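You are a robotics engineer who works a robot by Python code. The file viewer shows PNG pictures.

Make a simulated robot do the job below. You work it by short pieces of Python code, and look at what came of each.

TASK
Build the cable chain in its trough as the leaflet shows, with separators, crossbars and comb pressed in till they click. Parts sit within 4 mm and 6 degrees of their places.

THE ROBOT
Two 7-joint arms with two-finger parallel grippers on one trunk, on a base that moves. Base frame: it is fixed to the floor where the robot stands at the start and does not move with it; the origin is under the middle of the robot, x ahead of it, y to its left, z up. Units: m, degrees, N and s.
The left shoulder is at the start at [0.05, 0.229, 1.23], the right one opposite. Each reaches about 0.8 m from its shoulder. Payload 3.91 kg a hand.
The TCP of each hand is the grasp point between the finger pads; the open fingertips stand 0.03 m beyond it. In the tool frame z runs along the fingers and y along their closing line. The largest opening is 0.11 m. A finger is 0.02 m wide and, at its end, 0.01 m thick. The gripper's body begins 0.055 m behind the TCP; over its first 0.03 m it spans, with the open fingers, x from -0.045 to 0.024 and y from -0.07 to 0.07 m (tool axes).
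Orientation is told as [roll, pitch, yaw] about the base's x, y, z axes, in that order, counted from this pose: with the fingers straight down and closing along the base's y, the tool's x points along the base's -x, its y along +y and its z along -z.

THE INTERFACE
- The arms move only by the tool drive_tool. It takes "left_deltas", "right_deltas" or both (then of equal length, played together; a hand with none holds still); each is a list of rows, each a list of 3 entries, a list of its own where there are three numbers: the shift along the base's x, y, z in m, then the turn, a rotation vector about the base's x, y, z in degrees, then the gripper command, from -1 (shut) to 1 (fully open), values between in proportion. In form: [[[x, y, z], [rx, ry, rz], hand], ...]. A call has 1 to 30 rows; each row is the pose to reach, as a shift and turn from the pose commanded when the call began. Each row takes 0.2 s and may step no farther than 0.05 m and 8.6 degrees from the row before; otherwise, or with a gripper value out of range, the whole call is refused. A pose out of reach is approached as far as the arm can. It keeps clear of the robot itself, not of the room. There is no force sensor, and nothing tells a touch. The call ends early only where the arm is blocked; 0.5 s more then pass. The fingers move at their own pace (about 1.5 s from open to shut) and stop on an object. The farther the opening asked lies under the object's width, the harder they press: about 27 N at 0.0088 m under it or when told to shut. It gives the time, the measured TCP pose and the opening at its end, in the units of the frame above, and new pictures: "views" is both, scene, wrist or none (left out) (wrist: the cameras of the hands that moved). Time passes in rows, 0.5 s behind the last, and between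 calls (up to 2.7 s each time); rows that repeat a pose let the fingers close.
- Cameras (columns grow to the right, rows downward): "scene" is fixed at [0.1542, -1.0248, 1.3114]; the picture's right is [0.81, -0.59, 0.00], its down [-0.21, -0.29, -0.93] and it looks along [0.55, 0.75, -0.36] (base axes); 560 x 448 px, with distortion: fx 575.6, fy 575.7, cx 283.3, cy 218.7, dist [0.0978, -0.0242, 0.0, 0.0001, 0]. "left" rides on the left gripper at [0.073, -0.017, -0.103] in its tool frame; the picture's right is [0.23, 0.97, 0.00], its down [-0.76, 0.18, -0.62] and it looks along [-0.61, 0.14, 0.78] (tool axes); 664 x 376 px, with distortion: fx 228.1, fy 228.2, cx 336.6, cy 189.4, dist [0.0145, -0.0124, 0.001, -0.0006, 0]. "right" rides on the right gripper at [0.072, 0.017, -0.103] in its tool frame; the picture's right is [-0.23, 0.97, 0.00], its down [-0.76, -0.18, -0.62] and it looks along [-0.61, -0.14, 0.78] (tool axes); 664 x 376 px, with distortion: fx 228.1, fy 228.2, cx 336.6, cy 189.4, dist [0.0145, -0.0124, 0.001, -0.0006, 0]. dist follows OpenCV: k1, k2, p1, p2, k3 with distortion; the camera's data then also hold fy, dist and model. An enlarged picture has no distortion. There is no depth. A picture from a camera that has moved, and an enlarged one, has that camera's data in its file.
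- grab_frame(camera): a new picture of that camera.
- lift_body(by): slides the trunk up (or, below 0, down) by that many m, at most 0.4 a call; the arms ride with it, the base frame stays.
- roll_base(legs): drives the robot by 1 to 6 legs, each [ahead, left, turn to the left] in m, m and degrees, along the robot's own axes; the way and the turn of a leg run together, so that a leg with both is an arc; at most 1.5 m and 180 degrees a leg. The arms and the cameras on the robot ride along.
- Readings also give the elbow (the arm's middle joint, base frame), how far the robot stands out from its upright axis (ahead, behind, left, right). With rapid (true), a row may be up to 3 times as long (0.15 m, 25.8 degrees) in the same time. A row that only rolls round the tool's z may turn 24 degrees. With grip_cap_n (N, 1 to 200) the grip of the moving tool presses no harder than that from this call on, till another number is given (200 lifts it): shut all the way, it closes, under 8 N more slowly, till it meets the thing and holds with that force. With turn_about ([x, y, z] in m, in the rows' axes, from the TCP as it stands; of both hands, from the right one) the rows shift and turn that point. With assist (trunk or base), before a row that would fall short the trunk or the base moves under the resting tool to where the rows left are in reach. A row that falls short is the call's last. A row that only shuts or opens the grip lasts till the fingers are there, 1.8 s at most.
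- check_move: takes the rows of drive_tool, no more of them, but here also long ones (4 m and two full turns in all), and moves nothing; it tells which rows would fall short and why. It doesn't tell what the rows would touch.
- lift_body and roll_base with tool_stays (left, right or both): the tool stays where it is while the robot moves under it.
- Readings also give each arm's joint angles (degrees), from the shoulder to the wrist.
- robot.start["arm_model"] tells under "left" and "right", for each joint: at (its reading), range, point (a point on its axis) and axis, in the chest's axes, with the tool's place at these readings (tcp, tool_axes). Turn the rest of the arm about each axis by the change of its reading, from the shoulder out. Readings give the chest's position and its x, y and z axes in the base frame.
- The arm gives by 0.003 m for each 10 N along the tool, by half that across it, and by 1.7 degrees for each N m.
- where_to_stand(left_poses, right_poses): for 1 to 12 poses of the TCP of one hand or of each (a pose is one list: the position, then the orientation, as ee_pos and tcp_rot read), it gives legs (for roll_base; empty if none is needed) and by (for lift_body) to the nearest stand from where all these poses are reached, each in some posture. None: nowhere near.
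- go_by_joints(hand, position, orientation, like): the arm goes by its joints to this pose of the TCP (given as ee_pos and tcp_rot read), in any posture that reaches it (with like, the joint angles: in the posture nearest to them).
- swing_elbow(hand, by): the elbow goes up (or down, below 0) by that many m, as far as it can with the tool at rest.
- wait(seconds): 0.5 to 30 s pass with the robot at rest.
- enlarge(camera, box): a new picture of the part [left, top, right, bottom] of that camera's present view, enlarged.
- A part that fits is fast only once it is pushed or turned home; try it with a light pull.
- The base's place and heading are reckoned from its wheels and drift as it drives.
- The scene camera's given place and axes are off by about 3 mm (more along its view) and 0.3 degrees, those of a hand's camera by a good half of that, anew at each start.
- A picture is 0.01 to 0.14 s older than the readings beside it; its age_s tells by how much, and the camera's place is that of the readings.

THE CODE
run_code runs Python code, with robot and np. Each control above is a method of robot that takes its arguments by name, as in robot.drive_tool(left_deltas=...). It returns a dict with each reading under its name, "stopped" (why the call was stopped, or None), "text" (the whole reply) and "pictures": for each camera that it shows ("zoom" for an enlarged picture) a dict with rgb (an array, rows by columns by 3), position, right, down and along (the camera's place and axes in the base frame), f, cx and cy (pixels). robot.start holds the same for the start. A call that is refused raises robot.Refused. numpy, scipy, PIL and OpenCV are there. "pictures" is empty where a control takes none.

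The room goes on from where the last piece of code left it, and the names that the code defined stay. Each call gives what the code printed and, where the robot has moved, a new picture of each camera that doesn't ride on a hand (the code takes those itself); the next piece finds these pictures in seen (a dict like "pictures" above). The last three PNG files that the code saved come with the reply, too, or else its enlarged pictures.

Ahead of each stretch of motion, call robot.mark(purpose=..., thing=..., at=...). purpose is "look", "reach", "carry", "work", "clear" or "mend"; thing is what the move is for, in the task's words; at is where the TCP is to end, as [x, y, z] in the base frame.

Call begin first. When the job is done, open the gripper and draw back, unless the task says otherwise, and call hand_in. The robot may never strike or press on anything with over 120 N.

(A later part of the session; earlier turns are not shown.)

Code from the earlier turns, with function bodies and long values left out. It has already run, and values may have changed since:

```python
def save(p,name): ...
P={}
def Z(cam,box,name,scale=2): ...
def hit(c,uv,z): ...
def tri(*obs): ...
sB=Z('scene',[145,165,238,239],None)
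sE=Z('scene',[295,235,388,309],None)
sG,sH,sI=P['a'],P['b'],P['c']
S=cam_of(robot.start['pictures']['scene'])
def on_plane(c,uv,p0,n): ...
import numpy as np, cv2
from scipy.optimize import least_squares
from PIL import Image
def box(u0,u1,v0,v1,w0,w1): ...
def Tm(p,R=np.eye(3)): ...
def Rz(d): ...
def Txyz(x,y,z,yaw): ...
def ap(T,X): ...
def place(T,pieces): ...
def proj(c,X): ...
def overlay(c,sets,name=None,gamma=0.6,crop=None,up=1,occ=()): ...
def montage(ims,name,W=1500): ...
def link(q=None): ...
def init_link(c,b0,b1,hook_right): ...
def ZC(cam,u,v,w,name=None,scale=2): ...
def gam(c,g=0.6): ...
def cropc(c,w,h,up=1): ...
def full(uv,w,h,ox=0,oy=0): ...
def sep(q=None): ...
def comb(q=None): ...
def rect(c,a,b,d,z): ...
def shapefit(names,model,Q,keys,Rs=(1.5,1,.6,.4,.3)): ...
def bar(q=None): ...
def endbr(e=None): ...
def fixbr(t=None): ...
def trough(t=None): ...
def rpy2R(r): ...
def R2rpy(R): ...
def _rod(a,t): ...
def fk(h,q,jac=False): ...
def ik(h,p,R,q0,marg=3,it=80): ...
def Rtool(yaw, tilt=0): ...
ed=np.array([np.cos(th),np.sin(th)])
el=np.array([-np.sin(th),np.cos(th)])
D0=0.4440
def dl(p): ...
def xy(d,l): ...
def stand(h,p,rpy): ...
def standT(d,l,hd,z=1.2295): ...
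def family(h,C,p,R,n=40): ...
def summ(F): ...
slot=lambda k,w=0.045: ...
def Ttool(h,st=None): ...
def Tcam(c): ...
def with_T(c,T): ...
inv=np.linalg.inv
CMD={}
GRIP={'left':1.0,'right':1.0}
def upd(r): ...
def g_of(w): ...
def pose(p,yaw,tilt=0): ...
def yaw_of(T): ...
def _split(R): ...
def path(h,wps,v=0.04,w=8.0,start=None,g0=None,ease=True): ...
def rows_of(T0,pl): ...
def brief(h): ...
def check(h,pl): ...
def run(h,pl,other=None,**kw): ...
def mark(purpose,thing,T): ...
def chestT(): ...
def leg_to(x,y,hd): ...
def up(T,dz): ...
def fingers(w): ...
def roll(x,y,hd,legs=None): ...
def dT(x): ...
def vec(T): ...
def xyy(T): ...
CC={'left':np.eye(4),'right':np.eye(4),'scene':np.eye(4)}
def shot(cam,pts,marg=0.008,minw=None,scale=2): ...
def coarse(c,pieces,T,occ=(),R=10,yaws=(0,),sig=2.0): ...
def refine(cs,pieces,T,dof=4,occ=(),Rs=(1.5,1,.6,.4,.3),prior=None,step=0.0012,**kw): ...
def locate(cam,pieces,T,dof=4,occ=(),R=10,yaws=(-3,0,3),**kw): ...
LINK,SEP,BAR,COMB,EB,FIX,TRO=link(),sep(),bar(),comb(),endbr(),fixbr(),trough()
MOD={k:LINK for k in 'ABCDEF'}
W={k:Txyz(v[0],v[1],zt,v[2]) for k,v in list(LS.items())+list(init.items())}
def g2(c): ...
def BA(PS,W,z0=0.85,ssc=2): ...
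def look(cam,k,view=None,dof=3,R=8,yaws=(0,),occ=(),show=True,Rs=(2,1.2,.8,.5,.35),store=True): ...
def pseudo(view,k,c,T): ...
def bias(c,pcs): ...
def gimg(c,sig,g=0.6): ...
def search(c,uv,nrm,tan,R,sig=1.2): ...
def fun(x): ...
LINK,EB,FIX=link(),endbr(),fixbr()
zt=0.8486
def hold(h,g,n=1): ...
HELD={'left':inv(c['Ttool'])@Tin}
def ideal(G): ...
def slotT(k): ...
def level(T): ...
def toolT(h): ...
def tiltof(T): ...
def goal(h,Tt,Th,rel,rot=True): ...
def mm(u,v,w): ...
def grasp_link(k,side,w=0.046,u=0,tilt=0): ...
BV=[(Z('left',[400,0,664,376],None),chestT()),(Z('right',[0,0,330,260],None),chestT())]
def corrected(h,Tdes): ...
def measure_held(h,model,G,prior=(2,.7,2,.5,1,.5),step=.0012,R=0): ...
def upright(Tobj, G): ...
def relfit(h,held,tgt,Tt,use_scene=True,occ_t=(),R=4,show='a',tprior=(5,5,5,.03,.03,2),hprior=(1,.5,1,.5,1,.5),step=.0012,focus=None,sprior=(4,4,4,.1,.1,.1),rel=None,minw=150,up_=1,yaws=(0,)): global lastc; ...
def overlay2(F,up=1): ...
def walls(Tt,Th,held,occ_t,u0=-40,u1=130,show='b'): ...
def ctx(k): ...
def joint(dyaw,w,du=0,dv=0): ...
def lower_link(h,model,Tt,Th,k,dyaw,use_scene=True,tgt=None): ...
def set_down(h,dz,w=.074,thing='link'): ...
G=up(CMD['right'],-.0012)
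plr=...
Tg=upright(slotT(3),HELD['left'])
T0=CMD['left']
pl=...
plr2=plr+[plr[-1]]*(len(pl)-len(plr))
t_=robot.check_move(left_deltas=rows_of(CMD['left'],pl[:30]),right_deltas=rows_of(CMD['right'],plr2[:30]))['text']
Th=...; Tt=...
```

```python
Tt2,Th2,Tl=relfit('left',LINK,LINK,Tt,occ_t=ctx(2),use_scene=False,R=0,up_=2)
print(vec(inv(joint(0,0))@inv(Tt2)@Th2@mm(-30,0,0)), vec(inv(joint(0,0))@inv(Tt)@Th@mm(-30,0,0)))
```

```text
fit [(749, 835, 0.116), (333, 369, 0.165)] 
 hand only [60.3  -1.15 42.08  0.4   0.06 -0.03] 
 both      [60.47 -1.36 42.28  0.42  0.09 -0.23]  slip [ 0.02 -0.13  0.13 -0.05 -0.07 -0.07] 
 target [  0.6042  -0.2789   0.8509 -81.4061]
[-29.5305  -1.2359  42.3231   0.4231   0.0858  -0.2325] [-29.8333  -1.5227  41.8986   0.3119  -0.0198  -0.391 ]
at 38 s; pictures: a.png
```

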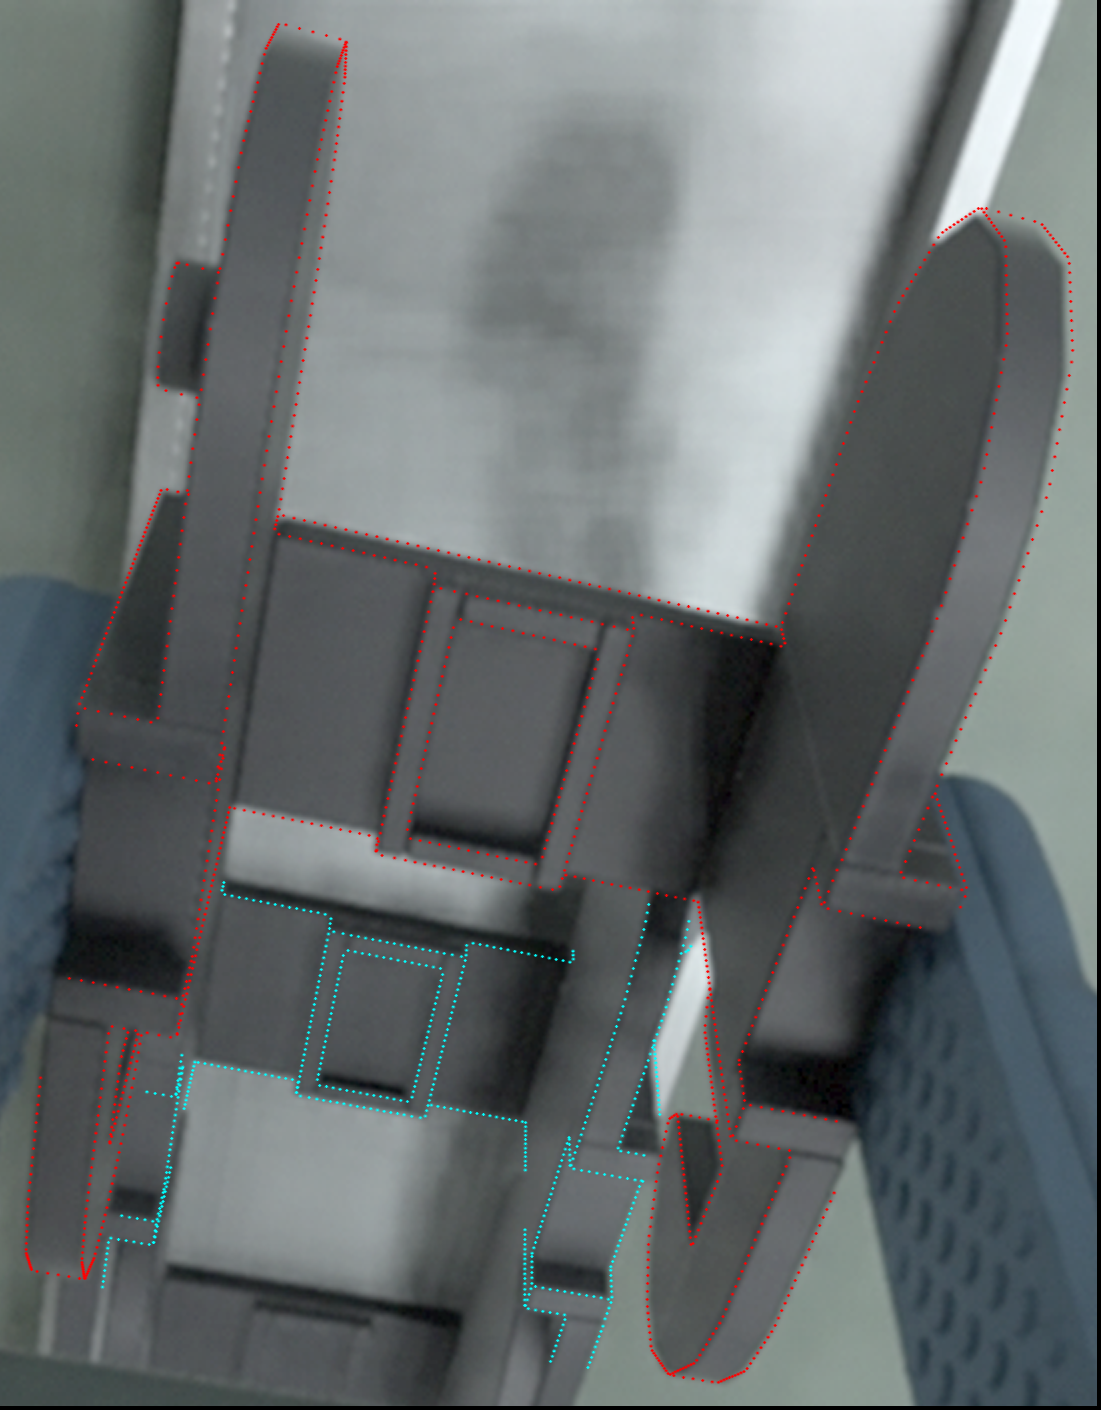

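```python
def hookerr(Tt,Th,dyaw): return vec(inv(mm(30,0,0)@Txyz(0,0,0,dyaw))@inv(Tt)@Th@mm(-30,0,0))
def lineup(h,model,Tt,Th,k,dyaw,use_scene=True):
    G=goal(h,Tt,Th,joint(dyaw,37.2),rot='yaw');run(h,path(h,[dict(T=G,n=2)]))
    Tt,Th,Tl=relfit(h,model,LINK,None,occ_t=ctx(k-1),rel=joint(dyaw,37.6),R=1.5,use_scene=use_scene,show='c');e=hookerr(Tt,Th,dyaw);print('hook err',e.round(2));return Tt,Th,e
Tt,Th,e=lineup('left',LINK,Tt@dT(vec(inv(Tt)@Tt2)/2),Th,3,-.25)
if abs(e[1])<.7 and abs(e[0])<.8: lower_link('left',LINK,Tt,Th,3,-.25)
```

```text
left t=38.9 pos [ 0.6151 -0.3389  0.9333] err [1.3 0.3 1.6] [ 0.11 -0.08 -0.1 ] w 0.0573 q [80.1, -11.8, -99.3, 73.1, -97.4, 80.4, -3.7] elb [0.5314, -0.0563, 1.1747] chest 1.2299
fit [(786, 835, 0.129), (333, 366, 0.159), (639, 660, 0.104), (191, 242, 0.131)] 
 hand only [61.89  0.76 39.6   0.53  0.19 -0.25] 
 both      [60.24  0.48 37.38  0.45  0.14 -0.02]  slip [-0.02 -0.11  0.01 -0.04 -0.   -0.04] 
 target [  0.605   -0.2794   0.851  -81.666 ]
hook err [ 0.24  0.49 37.45  0.45  0.14  0.23]
left t=39.8 pos [ 0.6146 -0.3388  0.921 ] err [1.4 0.3 0.7] [ 0.11 -0.08  0.23] w 0.0573 q [79.0, -12.1, -100.2, 72.2, -98.1, 79.4, -3.9] elb [0.5322, -0.0551, 1.1675] chest 1.2299
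fit [(736, 794, 0.14), (276, 293, 0.171), (607, 629, 0.11), (217, 222, 0.082)] 
 hand only [61.03 -0.32 25.94  0.67  0.15 -0.21] 
 both      [60.42 -0.6  25.16  0.5  -0.01 -0.2 ]  slip [ 0.03 -0.12  0.03 -0.11 -0.23 -0.01] 
 target [  0.6042  -0.279    0.8526 -81.3173]
joint err [ 0.42 -0.46 25.16  0.5  -0.01  0.05]
left t=41.1 pos [ 0.6138 -0.338   0.8972] err [0.7 0.8 2.3] [ 0.11 -0.08  0.23] w 0.0573 q [76.5, -12.6, -102.2, 70.1, -99.6, 77.2, -4.8] elb [0.5275, -0.06, 1.1567] chest 1.23
fit [(625, 665, 0.138), (164, 179, 0.18), (436, 450, 0.104), (218, 220, 0.079)] 
 hand only [60.95 -0.04  1.45  0.48  0.19 -0.36] 
 both      [60.47 -0.33  0.74  0.38 -0.05 -0.23]  slip [-0.01 -0.17 -0.07 -0.1  -0.33  0.02] 
 target [  0.6035  -0.2782   0.8511 -81.3705]
at 41 s; pictures: scene, c.png, b.png, a.png
```

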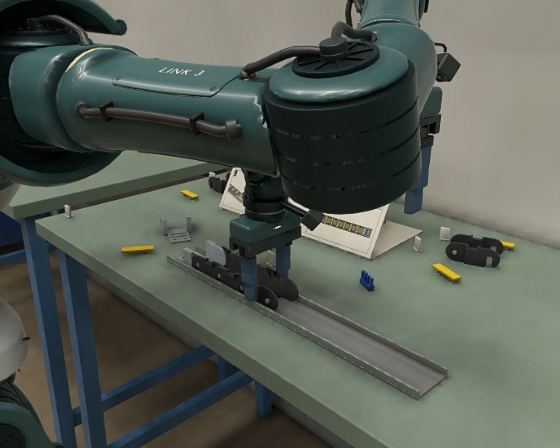

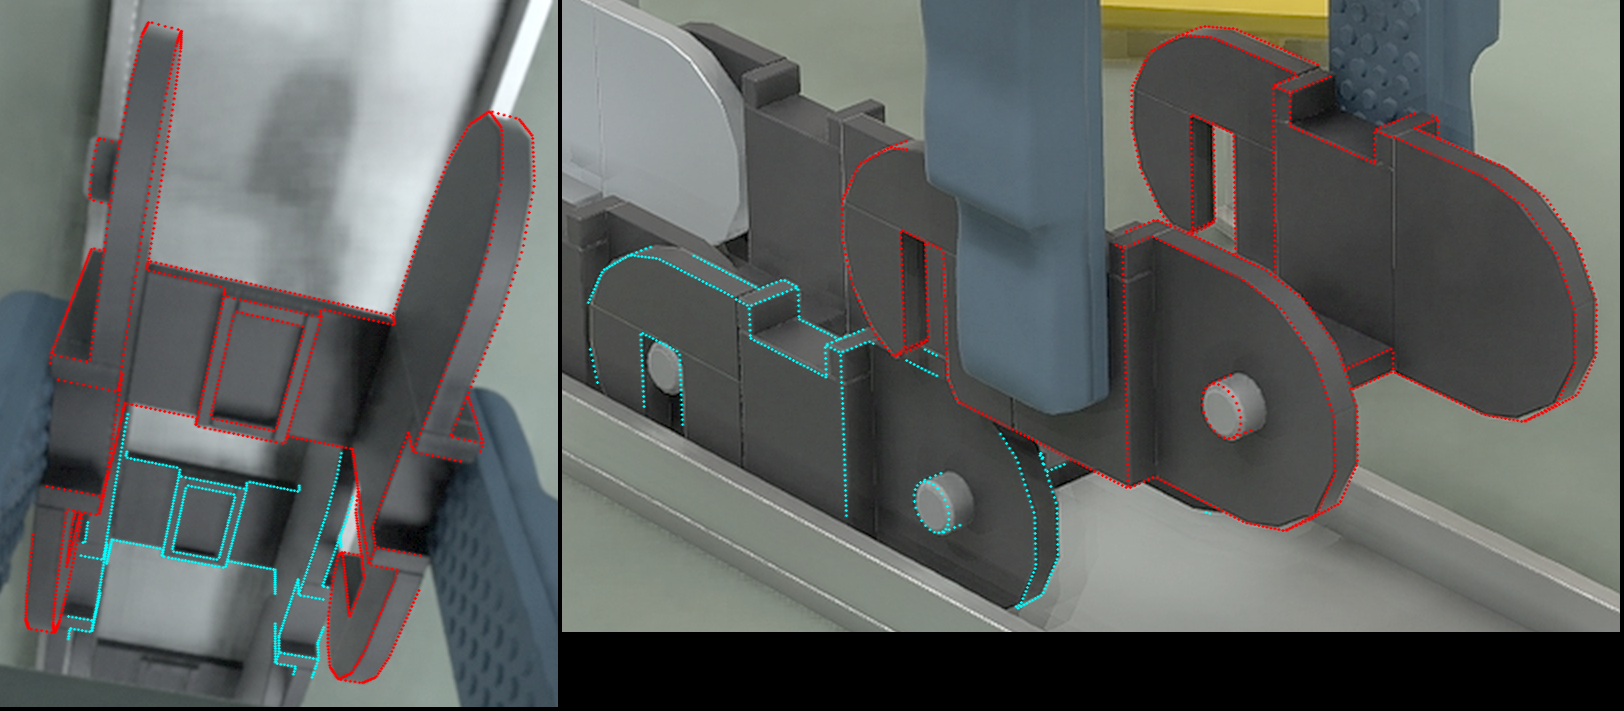

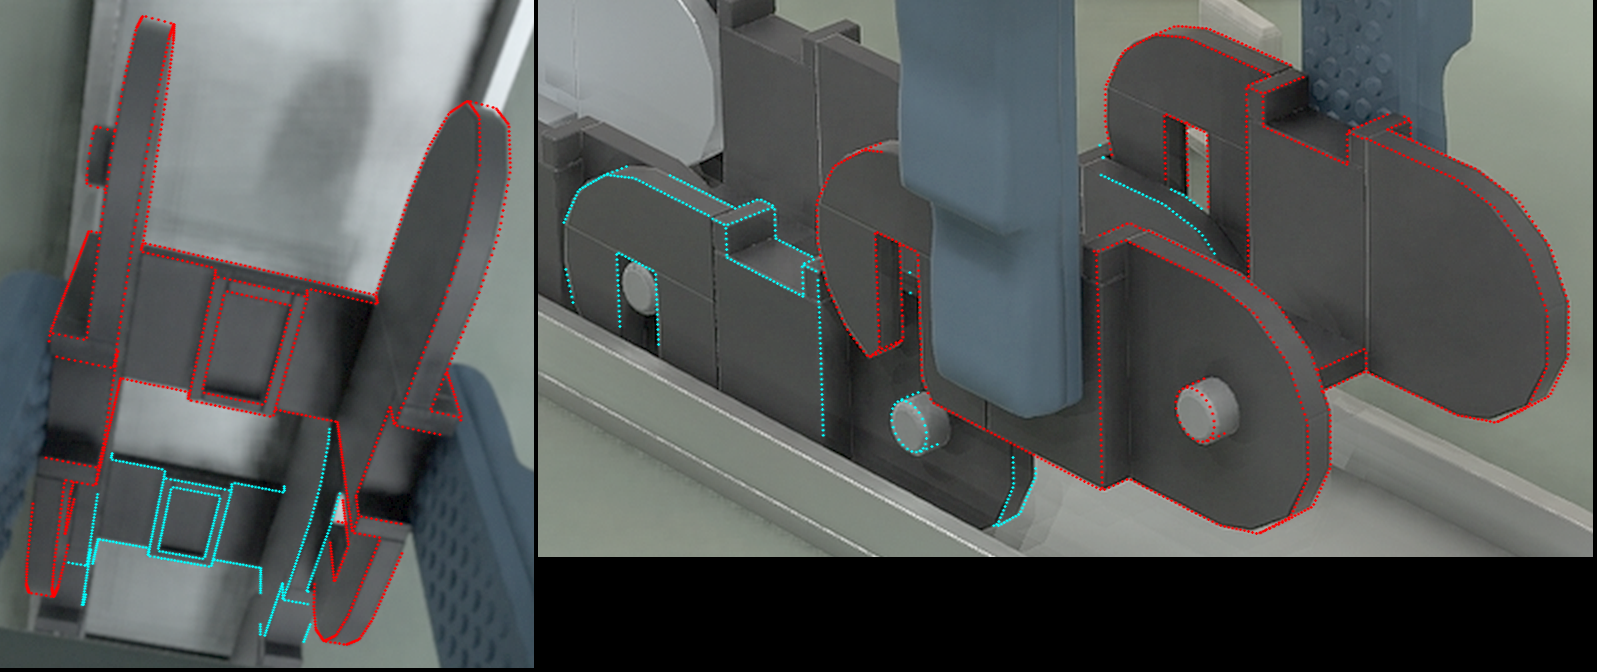

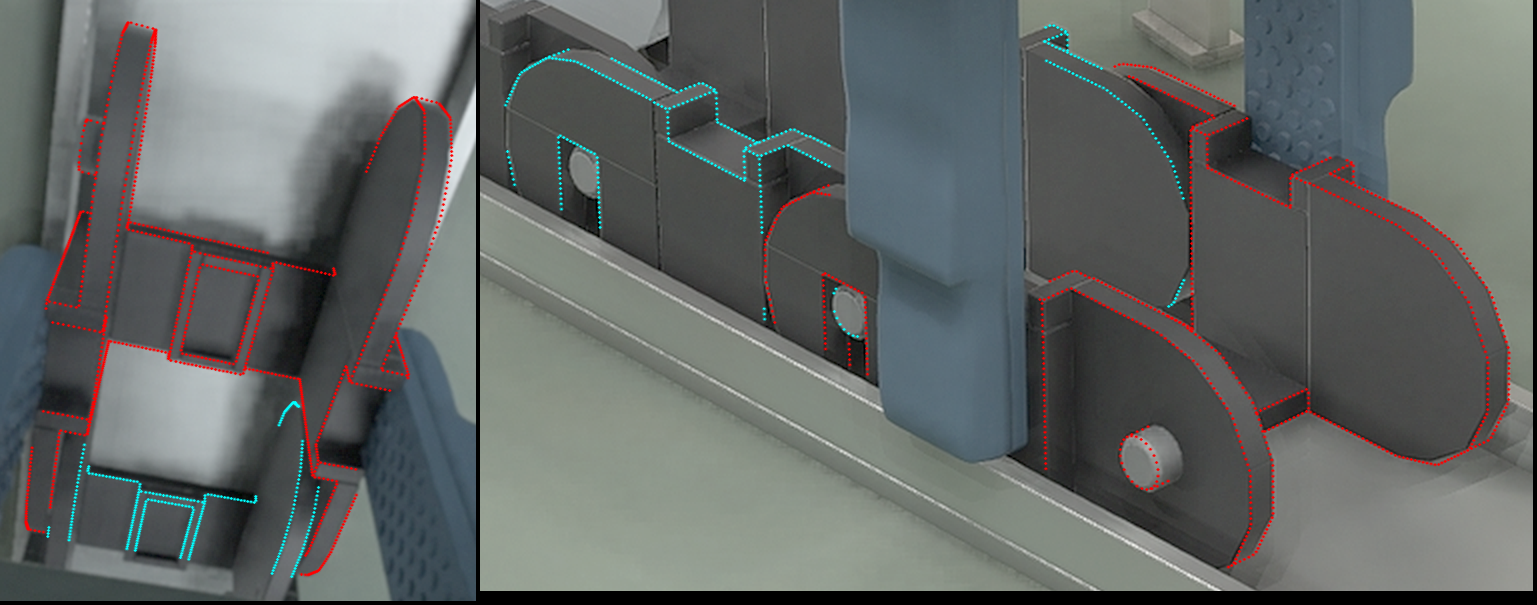

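```python
Image.fromarray(gam(BV[0][0],.6)).save('a.png');Image.fromarray(gam(BV[1][0],.6)).save('b.png')
c=Z('right',[0,0,664,376],None);BV.append((c,chestT()));Image.fromarray(gam(c,.6)).save('c.png')
```

```text
at 41 s; pictures: a.png, b.png, c.png
```

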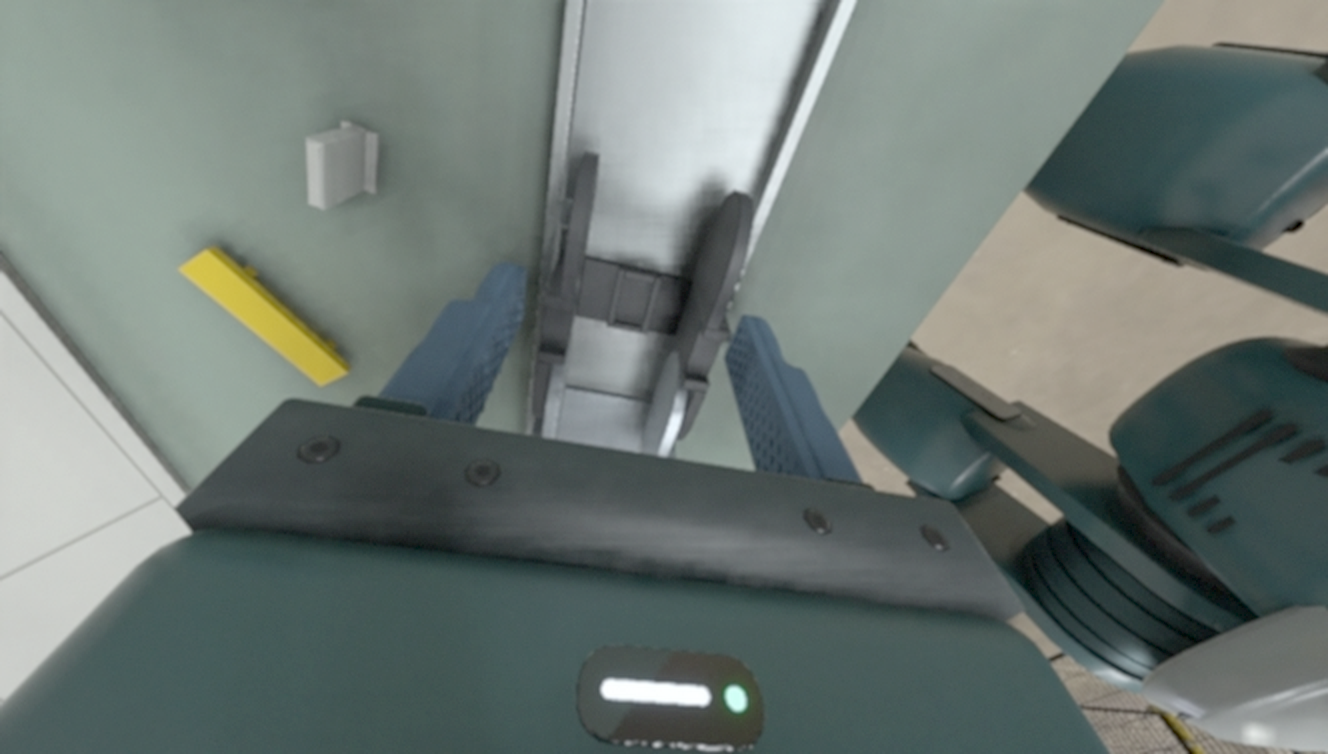

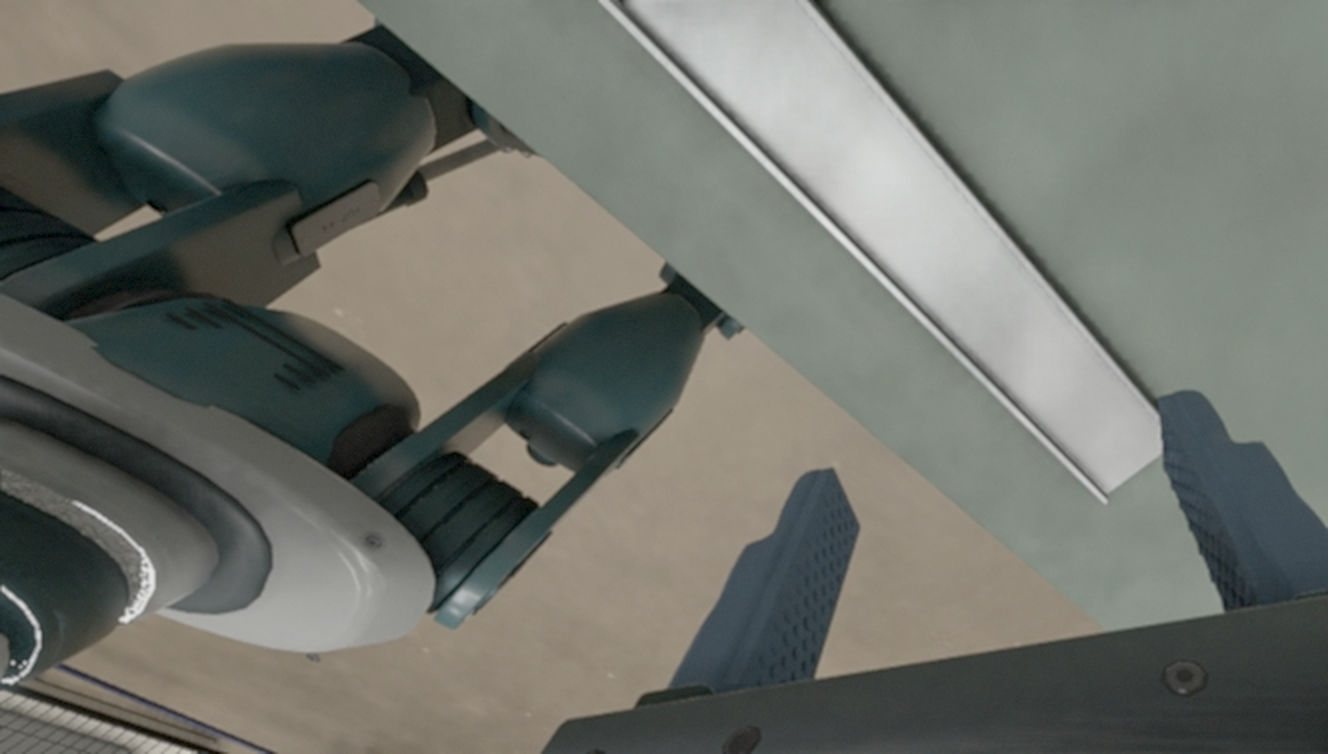

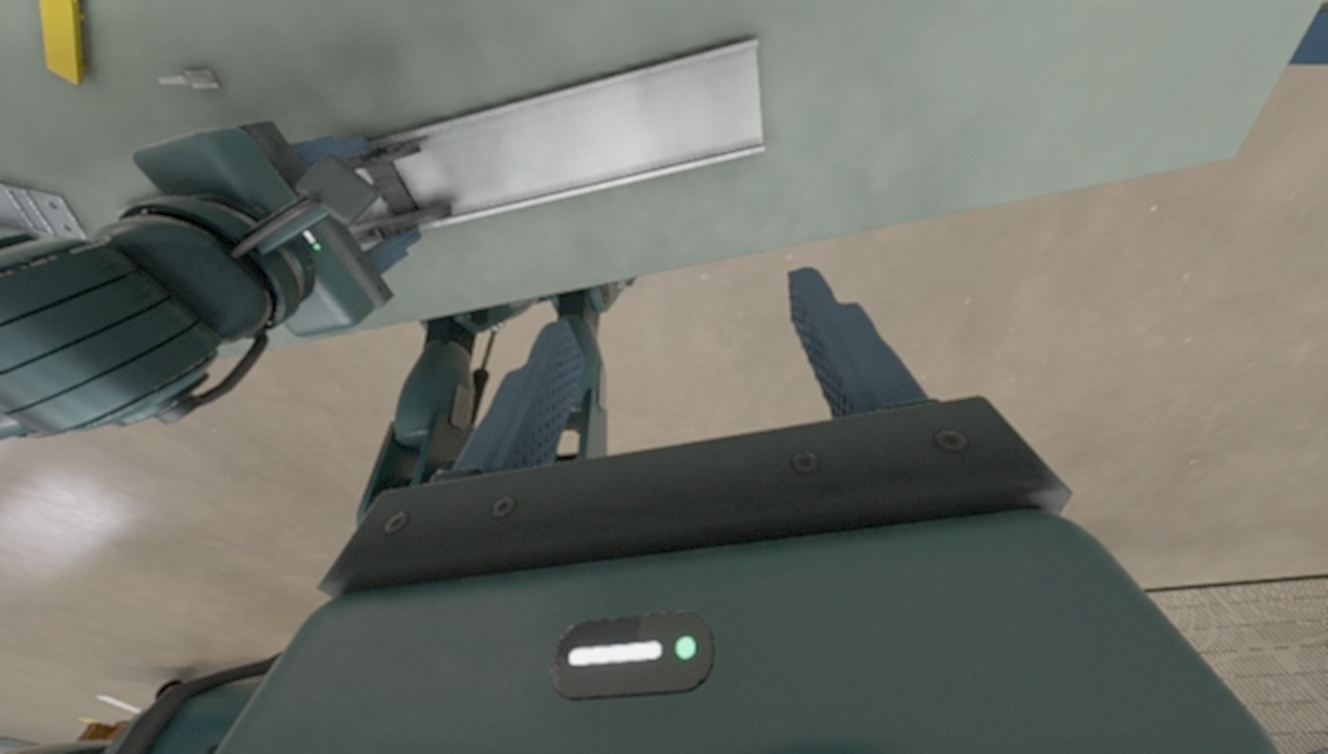

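```python
sc=with_T(P['c'],Tcam(P['c'])@CC['scene']);bl,br=BV[0][0],BV[1][0];Ci=inv(BV[0][1]);Ci[2,3]=0
X,e=tri((sc,(103,564)),(br,(374,541)));print('screw',ap(Ci,X),e)
X,e=tri((sc,(85,655)),(br,(313,657)));print('screw2',ap(Ci,X),e)
X,e=tri((bl,(1222,525)),(br,(335,368)));print('vent',ap(Ci,X),e)
for z in(.72,.76,.8,.84):
    print(z,[ap(Ci,hit(br,uv,z))[:2].round(3) for uv in[(436,580),(400,530),(330,466),(215,405),(95,345),(400,635),(300,652)]],ap(Ci,hit(bl,(1143,688),z))[:2].round(3))
for z in(.88,.92,.96,1.0): print(z,[ap(Ci,hit(br,uv,z))[:2].round(3) for uv in[(272,560),(150,420),(218,560),(155,570)]])
for z in(.3,.45,.6): print('leg',z,[ap(Ci,hit(br,uv,z))[:2].round(3) for uv in[(460,628),(700,330),(745,330),(430,140)]])
sc=shot('scene',[ap(CMD['left'],np.array([[0,0,.03],[.12,0,-.2],[-.07,0,-.1]]))],.03);Image.fromarray(gam(sc,.6)).save('a.png');P['hand']=sc
im=gam(sc,.6).copy()
for p in [[0,0,0],[.072,-.014,-.1],[.11,-.014,-.12],[0,0,-.19],[0,0,-.135],[-.045,.07,-.055],[.024,.07,-.055],[.024,-.07,-.055]]:
    uv=proj(sc,ap(toolT('left'),np.array(p)))[0];cv2.circle(im,tuple(int(v) for v in uv),4,(255,0,0),-1)
Image.fromarray(im).save('a.png')
c=BV[-1][0];im=gam(c,.6).copy()
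for p in [[0,0,0],[.072,-.014,-.1],[.11,-.014,-.12],[0,0,-.19],[0,0,-.135],[-.045,.07,-.055],[.024,.07,-.055],[.024,-.07,-.055]]:
    uv=proj(c,ap(toolT('left'),np.array(p)))[0];cv2.circle(im,tuple(int(v) for v in uv),3,(255,0,0),-1)
Image.fromarray(im[:500,:700]).resize((1400,1000)).save('b.png')
```

```text
screw [ 0.0237 -0.1197  0.9263] [0.002400835158270742, 0.0024008351582704307]
screw2 [-0.0159 -0.1572  0.9535] [0.03209326474829804, 0.03209326474829816]
vent [ 0.1017 -0.0274  0.89  ] [0.031070091654585134, 0.03107009165458526]
0.72 [array([-0.28 , -0.112]), array([-0.232, -0.064]), array([-0.195,  0.004]), array([-0.196,  0.089]), array([-0.2  ,  0.166]), array([-0.405, -0.11 ]), array([-0.524, -0.035])] [-0.853  0.668]
0.76 [array([-0.222, -0.121]), array([-0.178, -0.077]), array([-0.144, -0.015]), array([-0.144,  0.064]), array([-0.148,  0.135]), array([-0.337, -0.119]), array([-0.447, -0.05 ])] [-0.675  0.559]
0.8 [array([-0.164, -0.13 ]), array([-0.123, -0.09 ]), array([-0.092, -0.033]), array([-0.093,  0.039]), array([-0.096,  0.104]), array([-0.269, -0.128]), array([-0.37 , -0.065])] [-0.497  0.45 ]
0.84 [array([-0.106, -0.139]), array([-0.069, -0.103]), array([-0.041, -0.051]), array([-0.041,  0.014]), array([-0.045,  0.073]), array([-0.201, -0.137]), array([-0.292, -0.08 ])] [-0.319  0.341]
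0.88 [array([-0.112, -0.059]), array([-0.031,  0.015]), array([-0.14 , -0.032]), array([-0.185, -0.002])]
0.92 [array([-0.047, -0.078]), array([ 0.025, -0.012]), array([-0.071, -0.054]), array([-0.111, -0.028])]
0.96 [array([ 0.019, -0.098]), array([ 0.081, -0.04 ]), array([-0.003, -0.077]), array([-0.037, -0.053])]
1.0 [array([ 0.084, -0.117]), array([ 0.138, -0.068]), array([ 0.066, -0.099]), array([ 0.037, -0.079])]
leg 0.3 [array([-1.002, -0.096]), array([-0.062, -0.131]), array([-0.013, -0.178]), array([-0.093,  0.223])]
leg 0.45 [array([-0.766, -0.117]), array([ 0.022, -0.147]), array([ 0.063, -0.186]), array([-0.004,  0.15 ])]
leg 0.6 [array([-0.53 , -0.138]), array([ 0.106, -0.162]), array([ 0.139, -0.194]), array([0.084, 0.078])]
at 41 s; pictures: a.png, b.png
```

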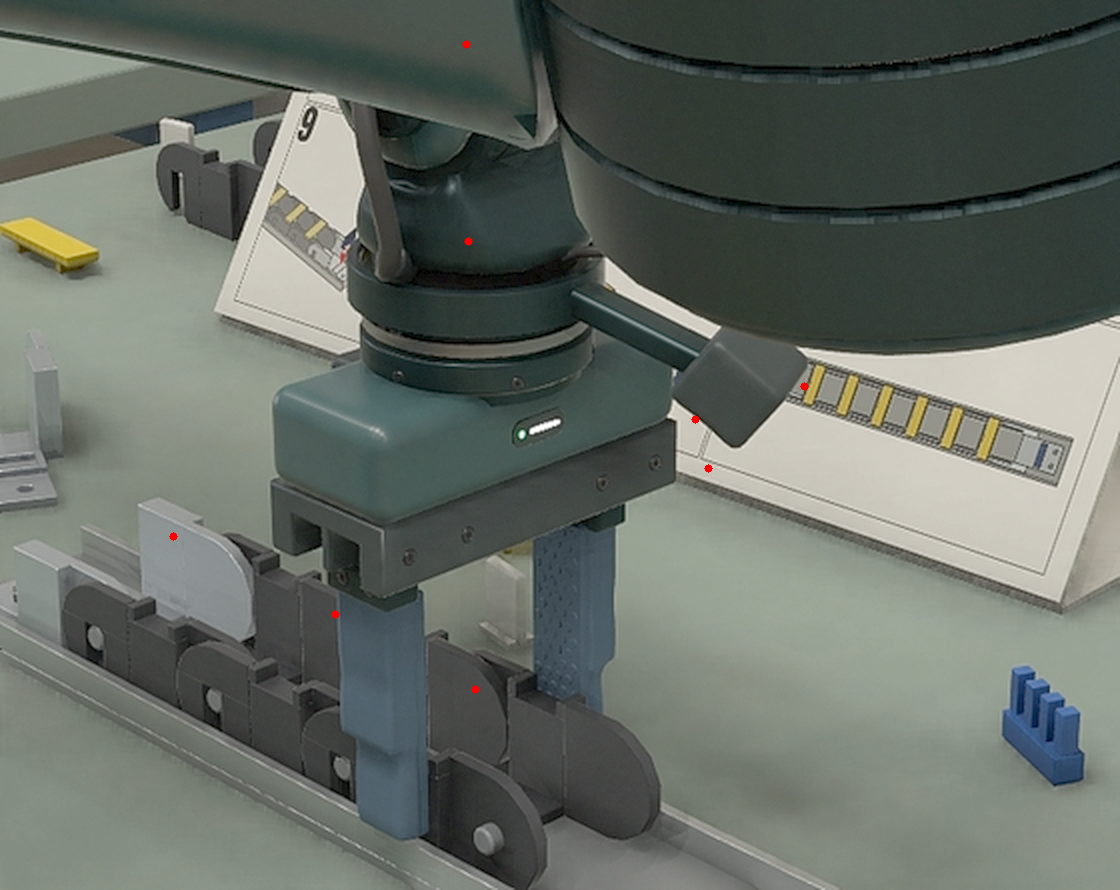

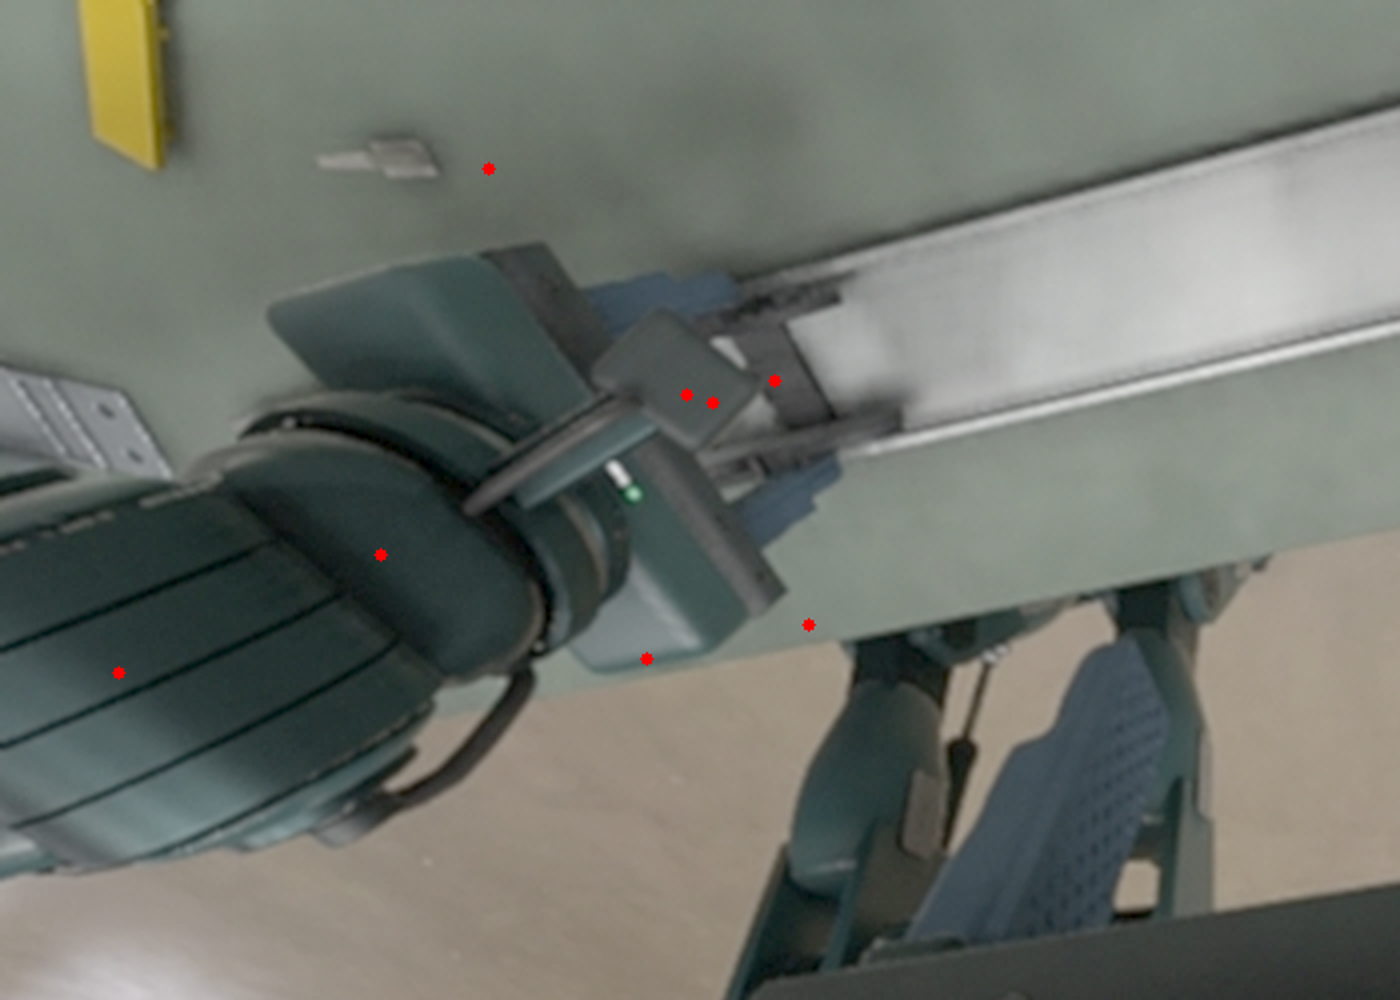

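```python
S2=with_T(S,Tcam(S)@CC['scene'])
def sfix(c): return with_T(c,Tcam(c)@CC['scene'])
a=hit(sfix(sB),(897,520),zt);b=hit(sfix(sE),(907,309),zt);e=(b-a)/np.linalg.norm(b-a);TLc=on_plane(S2,(261.5,85),a,e);TRc=on_plane(S2,(423.5,106),b,e);LEAF=np.array([a,b,TRc,TLc]);print(LEAF)
print('edge',dl(hit(sfix(sI),(188,368),zt)),dl(hit(sfix(sG),(720,888),zt)),dl(hit(with_T(BV[-1][0],Tcam(BV[-1][0])@CC['right']),(1236,158),zt)),dl(hit(with_T(BV[-1][0],Tcam(BV[-1][0])@CC['right']),(640,277),zt)))
HAND=np.vstack([box(-45,25,-58,58,-100,-55),box(70,107,-35,35,-130,-95),box(-40,40,-40,40,-140,-95),box(-55,55,-55,55,-245,-140),box(-10,10,-55,55,-55,30)])
def dense(V,n=4):
    out=[]
    for i in range(0,len(V),8):
        lo,hi=V[i:i+8].min(0),V[i:i+8].max(0);g=np.stack(np.meshgrid(*[np.linspace(lo[j],hi[j],n) for j in range(3)]),-1).reshape(-1,3);out.append(g)
    return np.vstack(out)
HD=dense(HAND,6)
def leaf_dist(X):
    a,b,c,d=LEAF;e1=b-a;e2=d-a;s=np.clip((X-a)@e1/(e1@e1),0,1);t=np.clip((X-a)@e2/(e2@e2),0,1);return np.linalg.norm(X-a-s[:,None]*e1-t[:,None]*e2,axis=1).min()
def clear_leaf(pl): return min(leaf_dist(ap(T,HD)) for T,g in pl)
TC=grasp_link('C','pin',.047,-.012,-20);TF=grasp_link('F','pin',.047,-.012,-20)
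GC=inv(TC)@level(W['C']);print(leaf_dist(ap(TC,HD)),leaf_dist(ap(up(TC,.05),HD)),leaf_dist(ap(up(TC,.1),HD)),leaf_dist(ap(TF,HD)))
for st in[(-.225,-.14,-45),(-.215,-.13,-40)]:
    C=standT(*st);print(st)
    for nm,T in[('C',TC),('F',TF),('Fup',up(TF,.08)),('p4',slotT(4)@inv(GC)),('p5',slotT(5)@inv(GC))]: print(' ',nm,summ(family('left',C,T[:3,3],T[:3,:3],14)))
print(robot.where_to_stand(left_poses=[[float(v) for v in np.r_[T[:3,3],R2rpy(T[:3,:3])]] for T in(TC,TF,slotT(4)@inv(GC),slotT(5)@inv(GC))])['text'])
```

```text
[[ 0.7678  0.0861  0.8486]
 [ 0.855  -0.3273  0.8486]
 [ 0.9981 -0.2971  1.1162]
 [ 0.9092  0.1159  1.1152]]
edge [-0.0092  0.1895] [-0.0073 -0.2991] [-0.0026 -1.1078] [-0.0042 -0.6062]
0.028764140464183838 0.02552369939063483 0.02739341177025493 0.09405102308214015
(-0.225, -0.14, -45)
  C  j7[-90,-80] elbz[1.19,1.25] j4 74;
  F  j7[-50,-11] elbz[1.09,1.27] j4 56;
  Fup  j7[-53,-8] elbz[1.21,1.33] j4 64;
  p4  j7[27,48] elbz[1.10,1.31] j4 94;
  p5  j7[27,32] elbz[1.22,1.29] j4 78;
(-0.215, -0.13, -40)
  C  j7[-80,-78] elbz[1.21,1.22] j4 76;
  F  j7[-12,-6] elbz[1.09,1.23] j4 59;
  Fup  j7[-54,-3] elbz[1.10,1.34] j4 66;
  p4  j7[25,37] elbz[1.10,1.22] j4 87;
  p5  j7[18,24] elbz[1.13,1.27] j4 69;
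legs: [[0.075, 0.075, 0.0], [0.0, 0.0, -30.0]]
by: -0.1
at 41 s; pictures: scene
```

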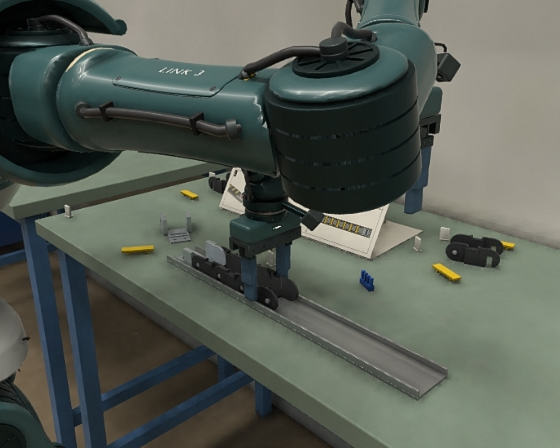

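```python
G=up(CMD['left'],-.0007);mark('clear','link',up(G,.05))
run('left',[(G,-1.),(G,g_of(.074))])
T0=CMD['left'];Tw_=pose([0.70,0.17,1.04],95,-20);mark('reach','link',TC)
pl=path('left',[dict(T=up(T0,.045),n=2),dict(T=pose([.625,-.26,.99],98,-2)),dict(T=Tw_,g=g_of(.078))]);t_=check('left',pl);print(len(pl),t_,clear_leaf(pl))
if t_.startswith('every'):
    r=run('left',pl,views='wrist');save(r['pictures']['left'],'left.png');Z('left',[0,0,260,147],'a')
```

```text
left t=41.8 pos [ 0.6131 -0.339   0.8955] err [-0.  -0.2  1.3] [0.2  0.03 0.23] w 0.0743 q [76.3, -12.7, -102.4, 70.0, -99.7, 77.1, -4.8] elb [0.5243, -0.0608, 1.1559] chest 1.2298
17 every row is in reach 0.09668888657158888
left t=45.7 pos [0.7036 0.1702 1.0422] err [3.6 0.2 2.2] [-0.29 -0.12  0.23] w 0.0777 q [84.0, 52.3, -81.9, 66.6, -74.8, 87.8, -79.5] elb [0.3968, 0.2424, 1.2134] chest 1.2313
at 46 s; pictures: scene, left.png, a.png
```

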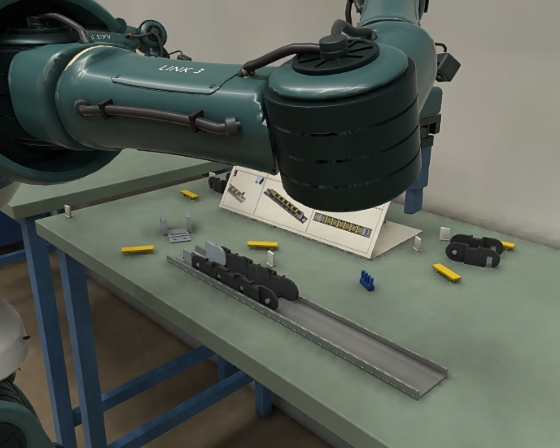

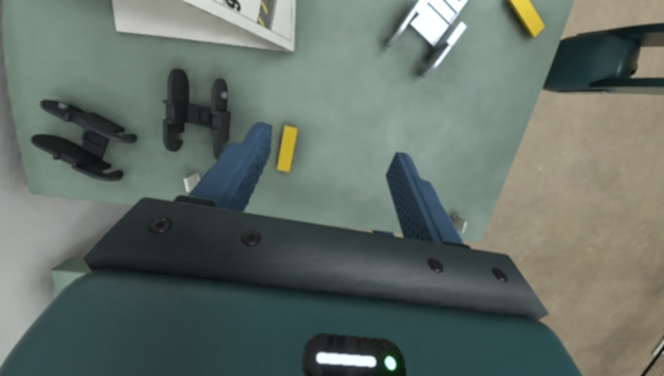

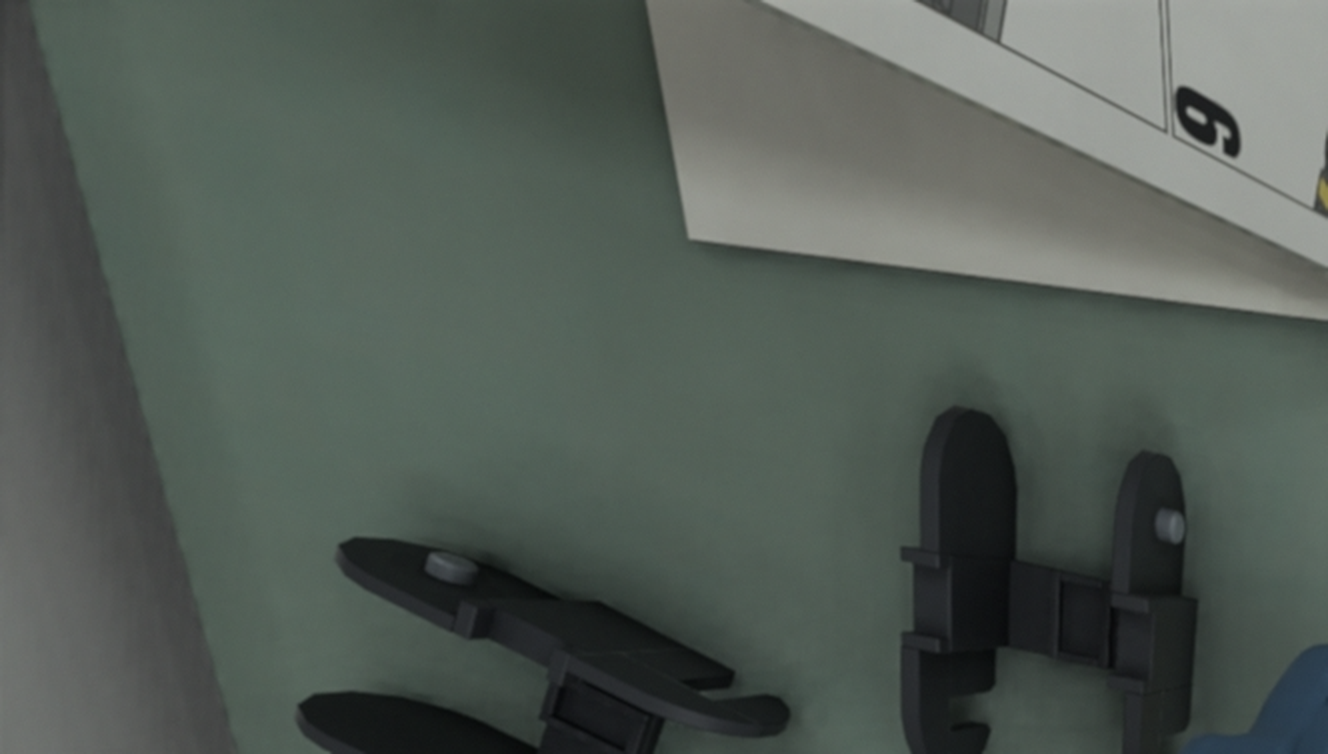

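```python
ims=[]
for k in['C','F','b2','eb']: look('left',k,'leftM4',dof=3,R=6,show=False)
CL=standT(-.225,-.14,-45);legs=[leg_to(*CL[:2,3],8.22-45)];print(legs)
mark('reach','link',TC)
r=upd(robot.roll_base(legs=legs,tool_stays='left'));print(r['text'])
for h in CMD: CMD[h]=Ttool(h)
print(dl(chestT()[:3,3]))
for h in('left','right'): save(robot.grab_frame(camera=h)['pictures'][h],h+'.png')
```

```text
C [  0.8505   0.1876   0.8486 -84.9121] moved [-2.2 -1.8  0. ] [ 0.    0.   -0.02] [(708, 781, 0.101)]
   free z [  0.8506   0.1876   0.8484 -84.9407] [(721, 782, 0.105)]
F [  0.9712   0.2527   0.8486 -14.9027] moved [ 0.1 -0.3  0. ] [ 0.    0.   -0.07] [(788, 882, 0.087)]
   free z [  0.971    0.2526   0.8487 -14.9052] [(787, 882, 0.087)]
b2 [0.7445 0.1966 0.8486 3.4866] moved [-0.2 -0.4  0. ] [ 0.    0.   -0.14] [(322, 333, 0.242)]
   free z [0.7449 0.1976 0.8418 3.5679] [(166, 192, 0.047)]
eb [   0.622     0.0106    0.8486 -108.1147] moved [-1.1 -0.6  0. ] [ 0.    0.   -0.01] [(601, 686, 0.096)]
   free z [   0.6218    0.0104    0.8483 -108.2106] [(593, 687, 0.101)]
[[-0.013664360488415966, 0.1498899524076649, -45.35496284695296]]
time: 52.9
left_ee_pos: [0.7031, 0.1753, 1.0423]
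left_tcp_rot: [-0.2, 19.9, 95.2]
left_gripper_width: 0.0777
left_joint angles: [82.5, 128.6, -89.5, 120.0, -71.4, 72.4, -60.4]
left_elbow: [0.424, 0.3626, 1.2554]
right_ee_pos: [0.2821, -0.6142, 1.1204]
right_tcp_rot: [-0.1, 0.0, 144.7]
right_gripper_width: 0.0802
right_joint angles: [91.7, 85.4, -76.5, 119.9, -82.1, 103.0, 34.0]
right_elbow: [-0.0117, -0.5898, 1.2389]
trunk travel left (down, up): [-0.453, 0.05]
robot x, y, heading: [0.2354, -0.1023, -36.7]
stands out: [0.444, 0.295, 0.597, 0.598]
chest position: [0.2366, -0.1015, 1.2341]
chest axes: [[0.8018, -0.5975, 0.0], [0.5975, 0.8018, -0.0001], [0.0001, 0.0001, 1.0]]
[-0.2243 -0.1343]
at 53 s; pictures: scene, left.png, right.png
```

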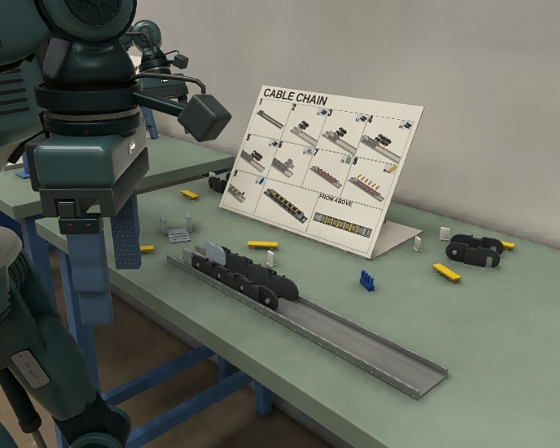

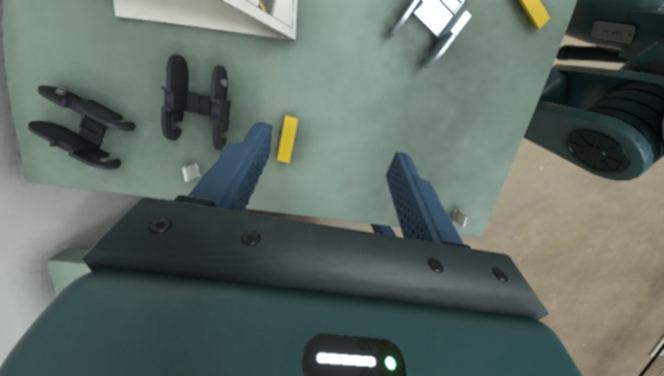

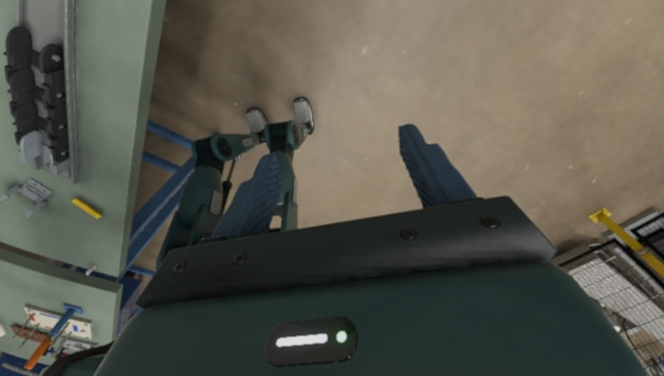

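```python
for k in(1,2,3): W['L%d'%k]=slotT(k);MOD['L%d'%k]=LINK
for k in 'BDA': W.pop(k,None)
def apply_map(M):
    global LEAF,ed,el,D0
    for k in W: W[k]=M@W[k]
    LEAF=ap(M,LEAF);CC['scene']=inv(Tcam(S))@M@Tcam(S)@CC['scene']
    o=ap(M,np.r_[xy(0,0),0])[:2];ed=M[:2,:2]@ed;el=M[:2,:2]@el;ORG[:]=o
ORG=D0*ed
def dl(p): return np.array([(p[:2]-ORG)@ed,(p[:2]-ORG)@el])
def xy(d,l): return ORG+d*ed+l*el
def hd0(): return np.degrees(np.arctan2(ed[1],ed[0]))
def standT(d,l,hd,z=1.231):
    p=xy(d,l);return Tm([p[0],p[1],z],Rz(hd+hd0()))
def register(items,R=25,apply=True):
    A=[];B=[];Y=[];ims_=[];M=np.eye(4)
    for i,(cam,k) in enumerate(items):
        T0=M@W[k];T,info,c=locate(cam,MOD[k],T0,3,R=R if i==0 else 10,yaws=(-1.5,0,1.5),Rs=(2.5,1.5,1,.6,.4),occ=place(T0,TRO) if k=='tr' else ())
        print(cam,k,((T-W[k])[:3,3]*1000).round(1),round(vec(inv(W[k])@T)[5],2),info);ims_.append(cv2.resize(overlay(c,[place(T,MOD[k])],crop=15,occ=c['occ']),None,fx=.6,fy=.6,interpolation=cv2.INTER_AREA))
        A.append(W[k][:2,3].copy());B.append(T[:2,3]);Y.append(vec(inv(W[k])@T)[5])
        a,b=np.array(A),np.array(B);ca=a.mean(0)
        def res(x): return np.r_[(((a-ca)@Rz(x[2])[:2,:2].T+ca+x[:2]/1000-b)*1000/1.2).ravel(),(np.array(Y)-x[2])/.25]
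        x=least_squares(res,np.r_[(b-a).mean(0)*1000,np.median(Y)],loss='soft_l1').x;M=Tm(np.r_[ca+x[:2]/1000,0],Rz(x[2]))@Tm(np.r_[-ca,0])
    print('shift',x,'res',res(x).round(1));montage(ims_,'a',1600)
    if apply: apply_map(M)
    return M
M=register([('left','C'),('left','F'),('left','b2'),('left','s2'),('right','eb'),('right','b1')],apply=False)
```

```text
left C [ 2.1 -7.8  0. ] -0.61 [(776, 842, 0.12)]
left F [ 2.9 -9.  -0. ] -0.57 [(821, 896, 0.104)]
left b2 [ 2.1 -6.6 -0. ] -0.51 [(190, 192, 0.241)]
left s2 [ 2.9 -8.1 -0. ] -0.85 [(90, 95, 0.048)]
right eb [ 1.6 -7.9  0. ] -0.72 [(569, 754, 0.16)]
right b1 [ 0.5 -7.1  0. ] -0.92 [(218, 257, 0.101)]
shift [ 1.9984 -7.5364 -0.5488] res [ 0.2 -0.5  0.1 -0.5  0.3 -0.7  0.3 -0.2 -0.8  1.4 -0.2  1.6 -0.3 -0.1  0.1 -1.2 -0.7 -1.5]
at 53 s; pictures: a.png
```

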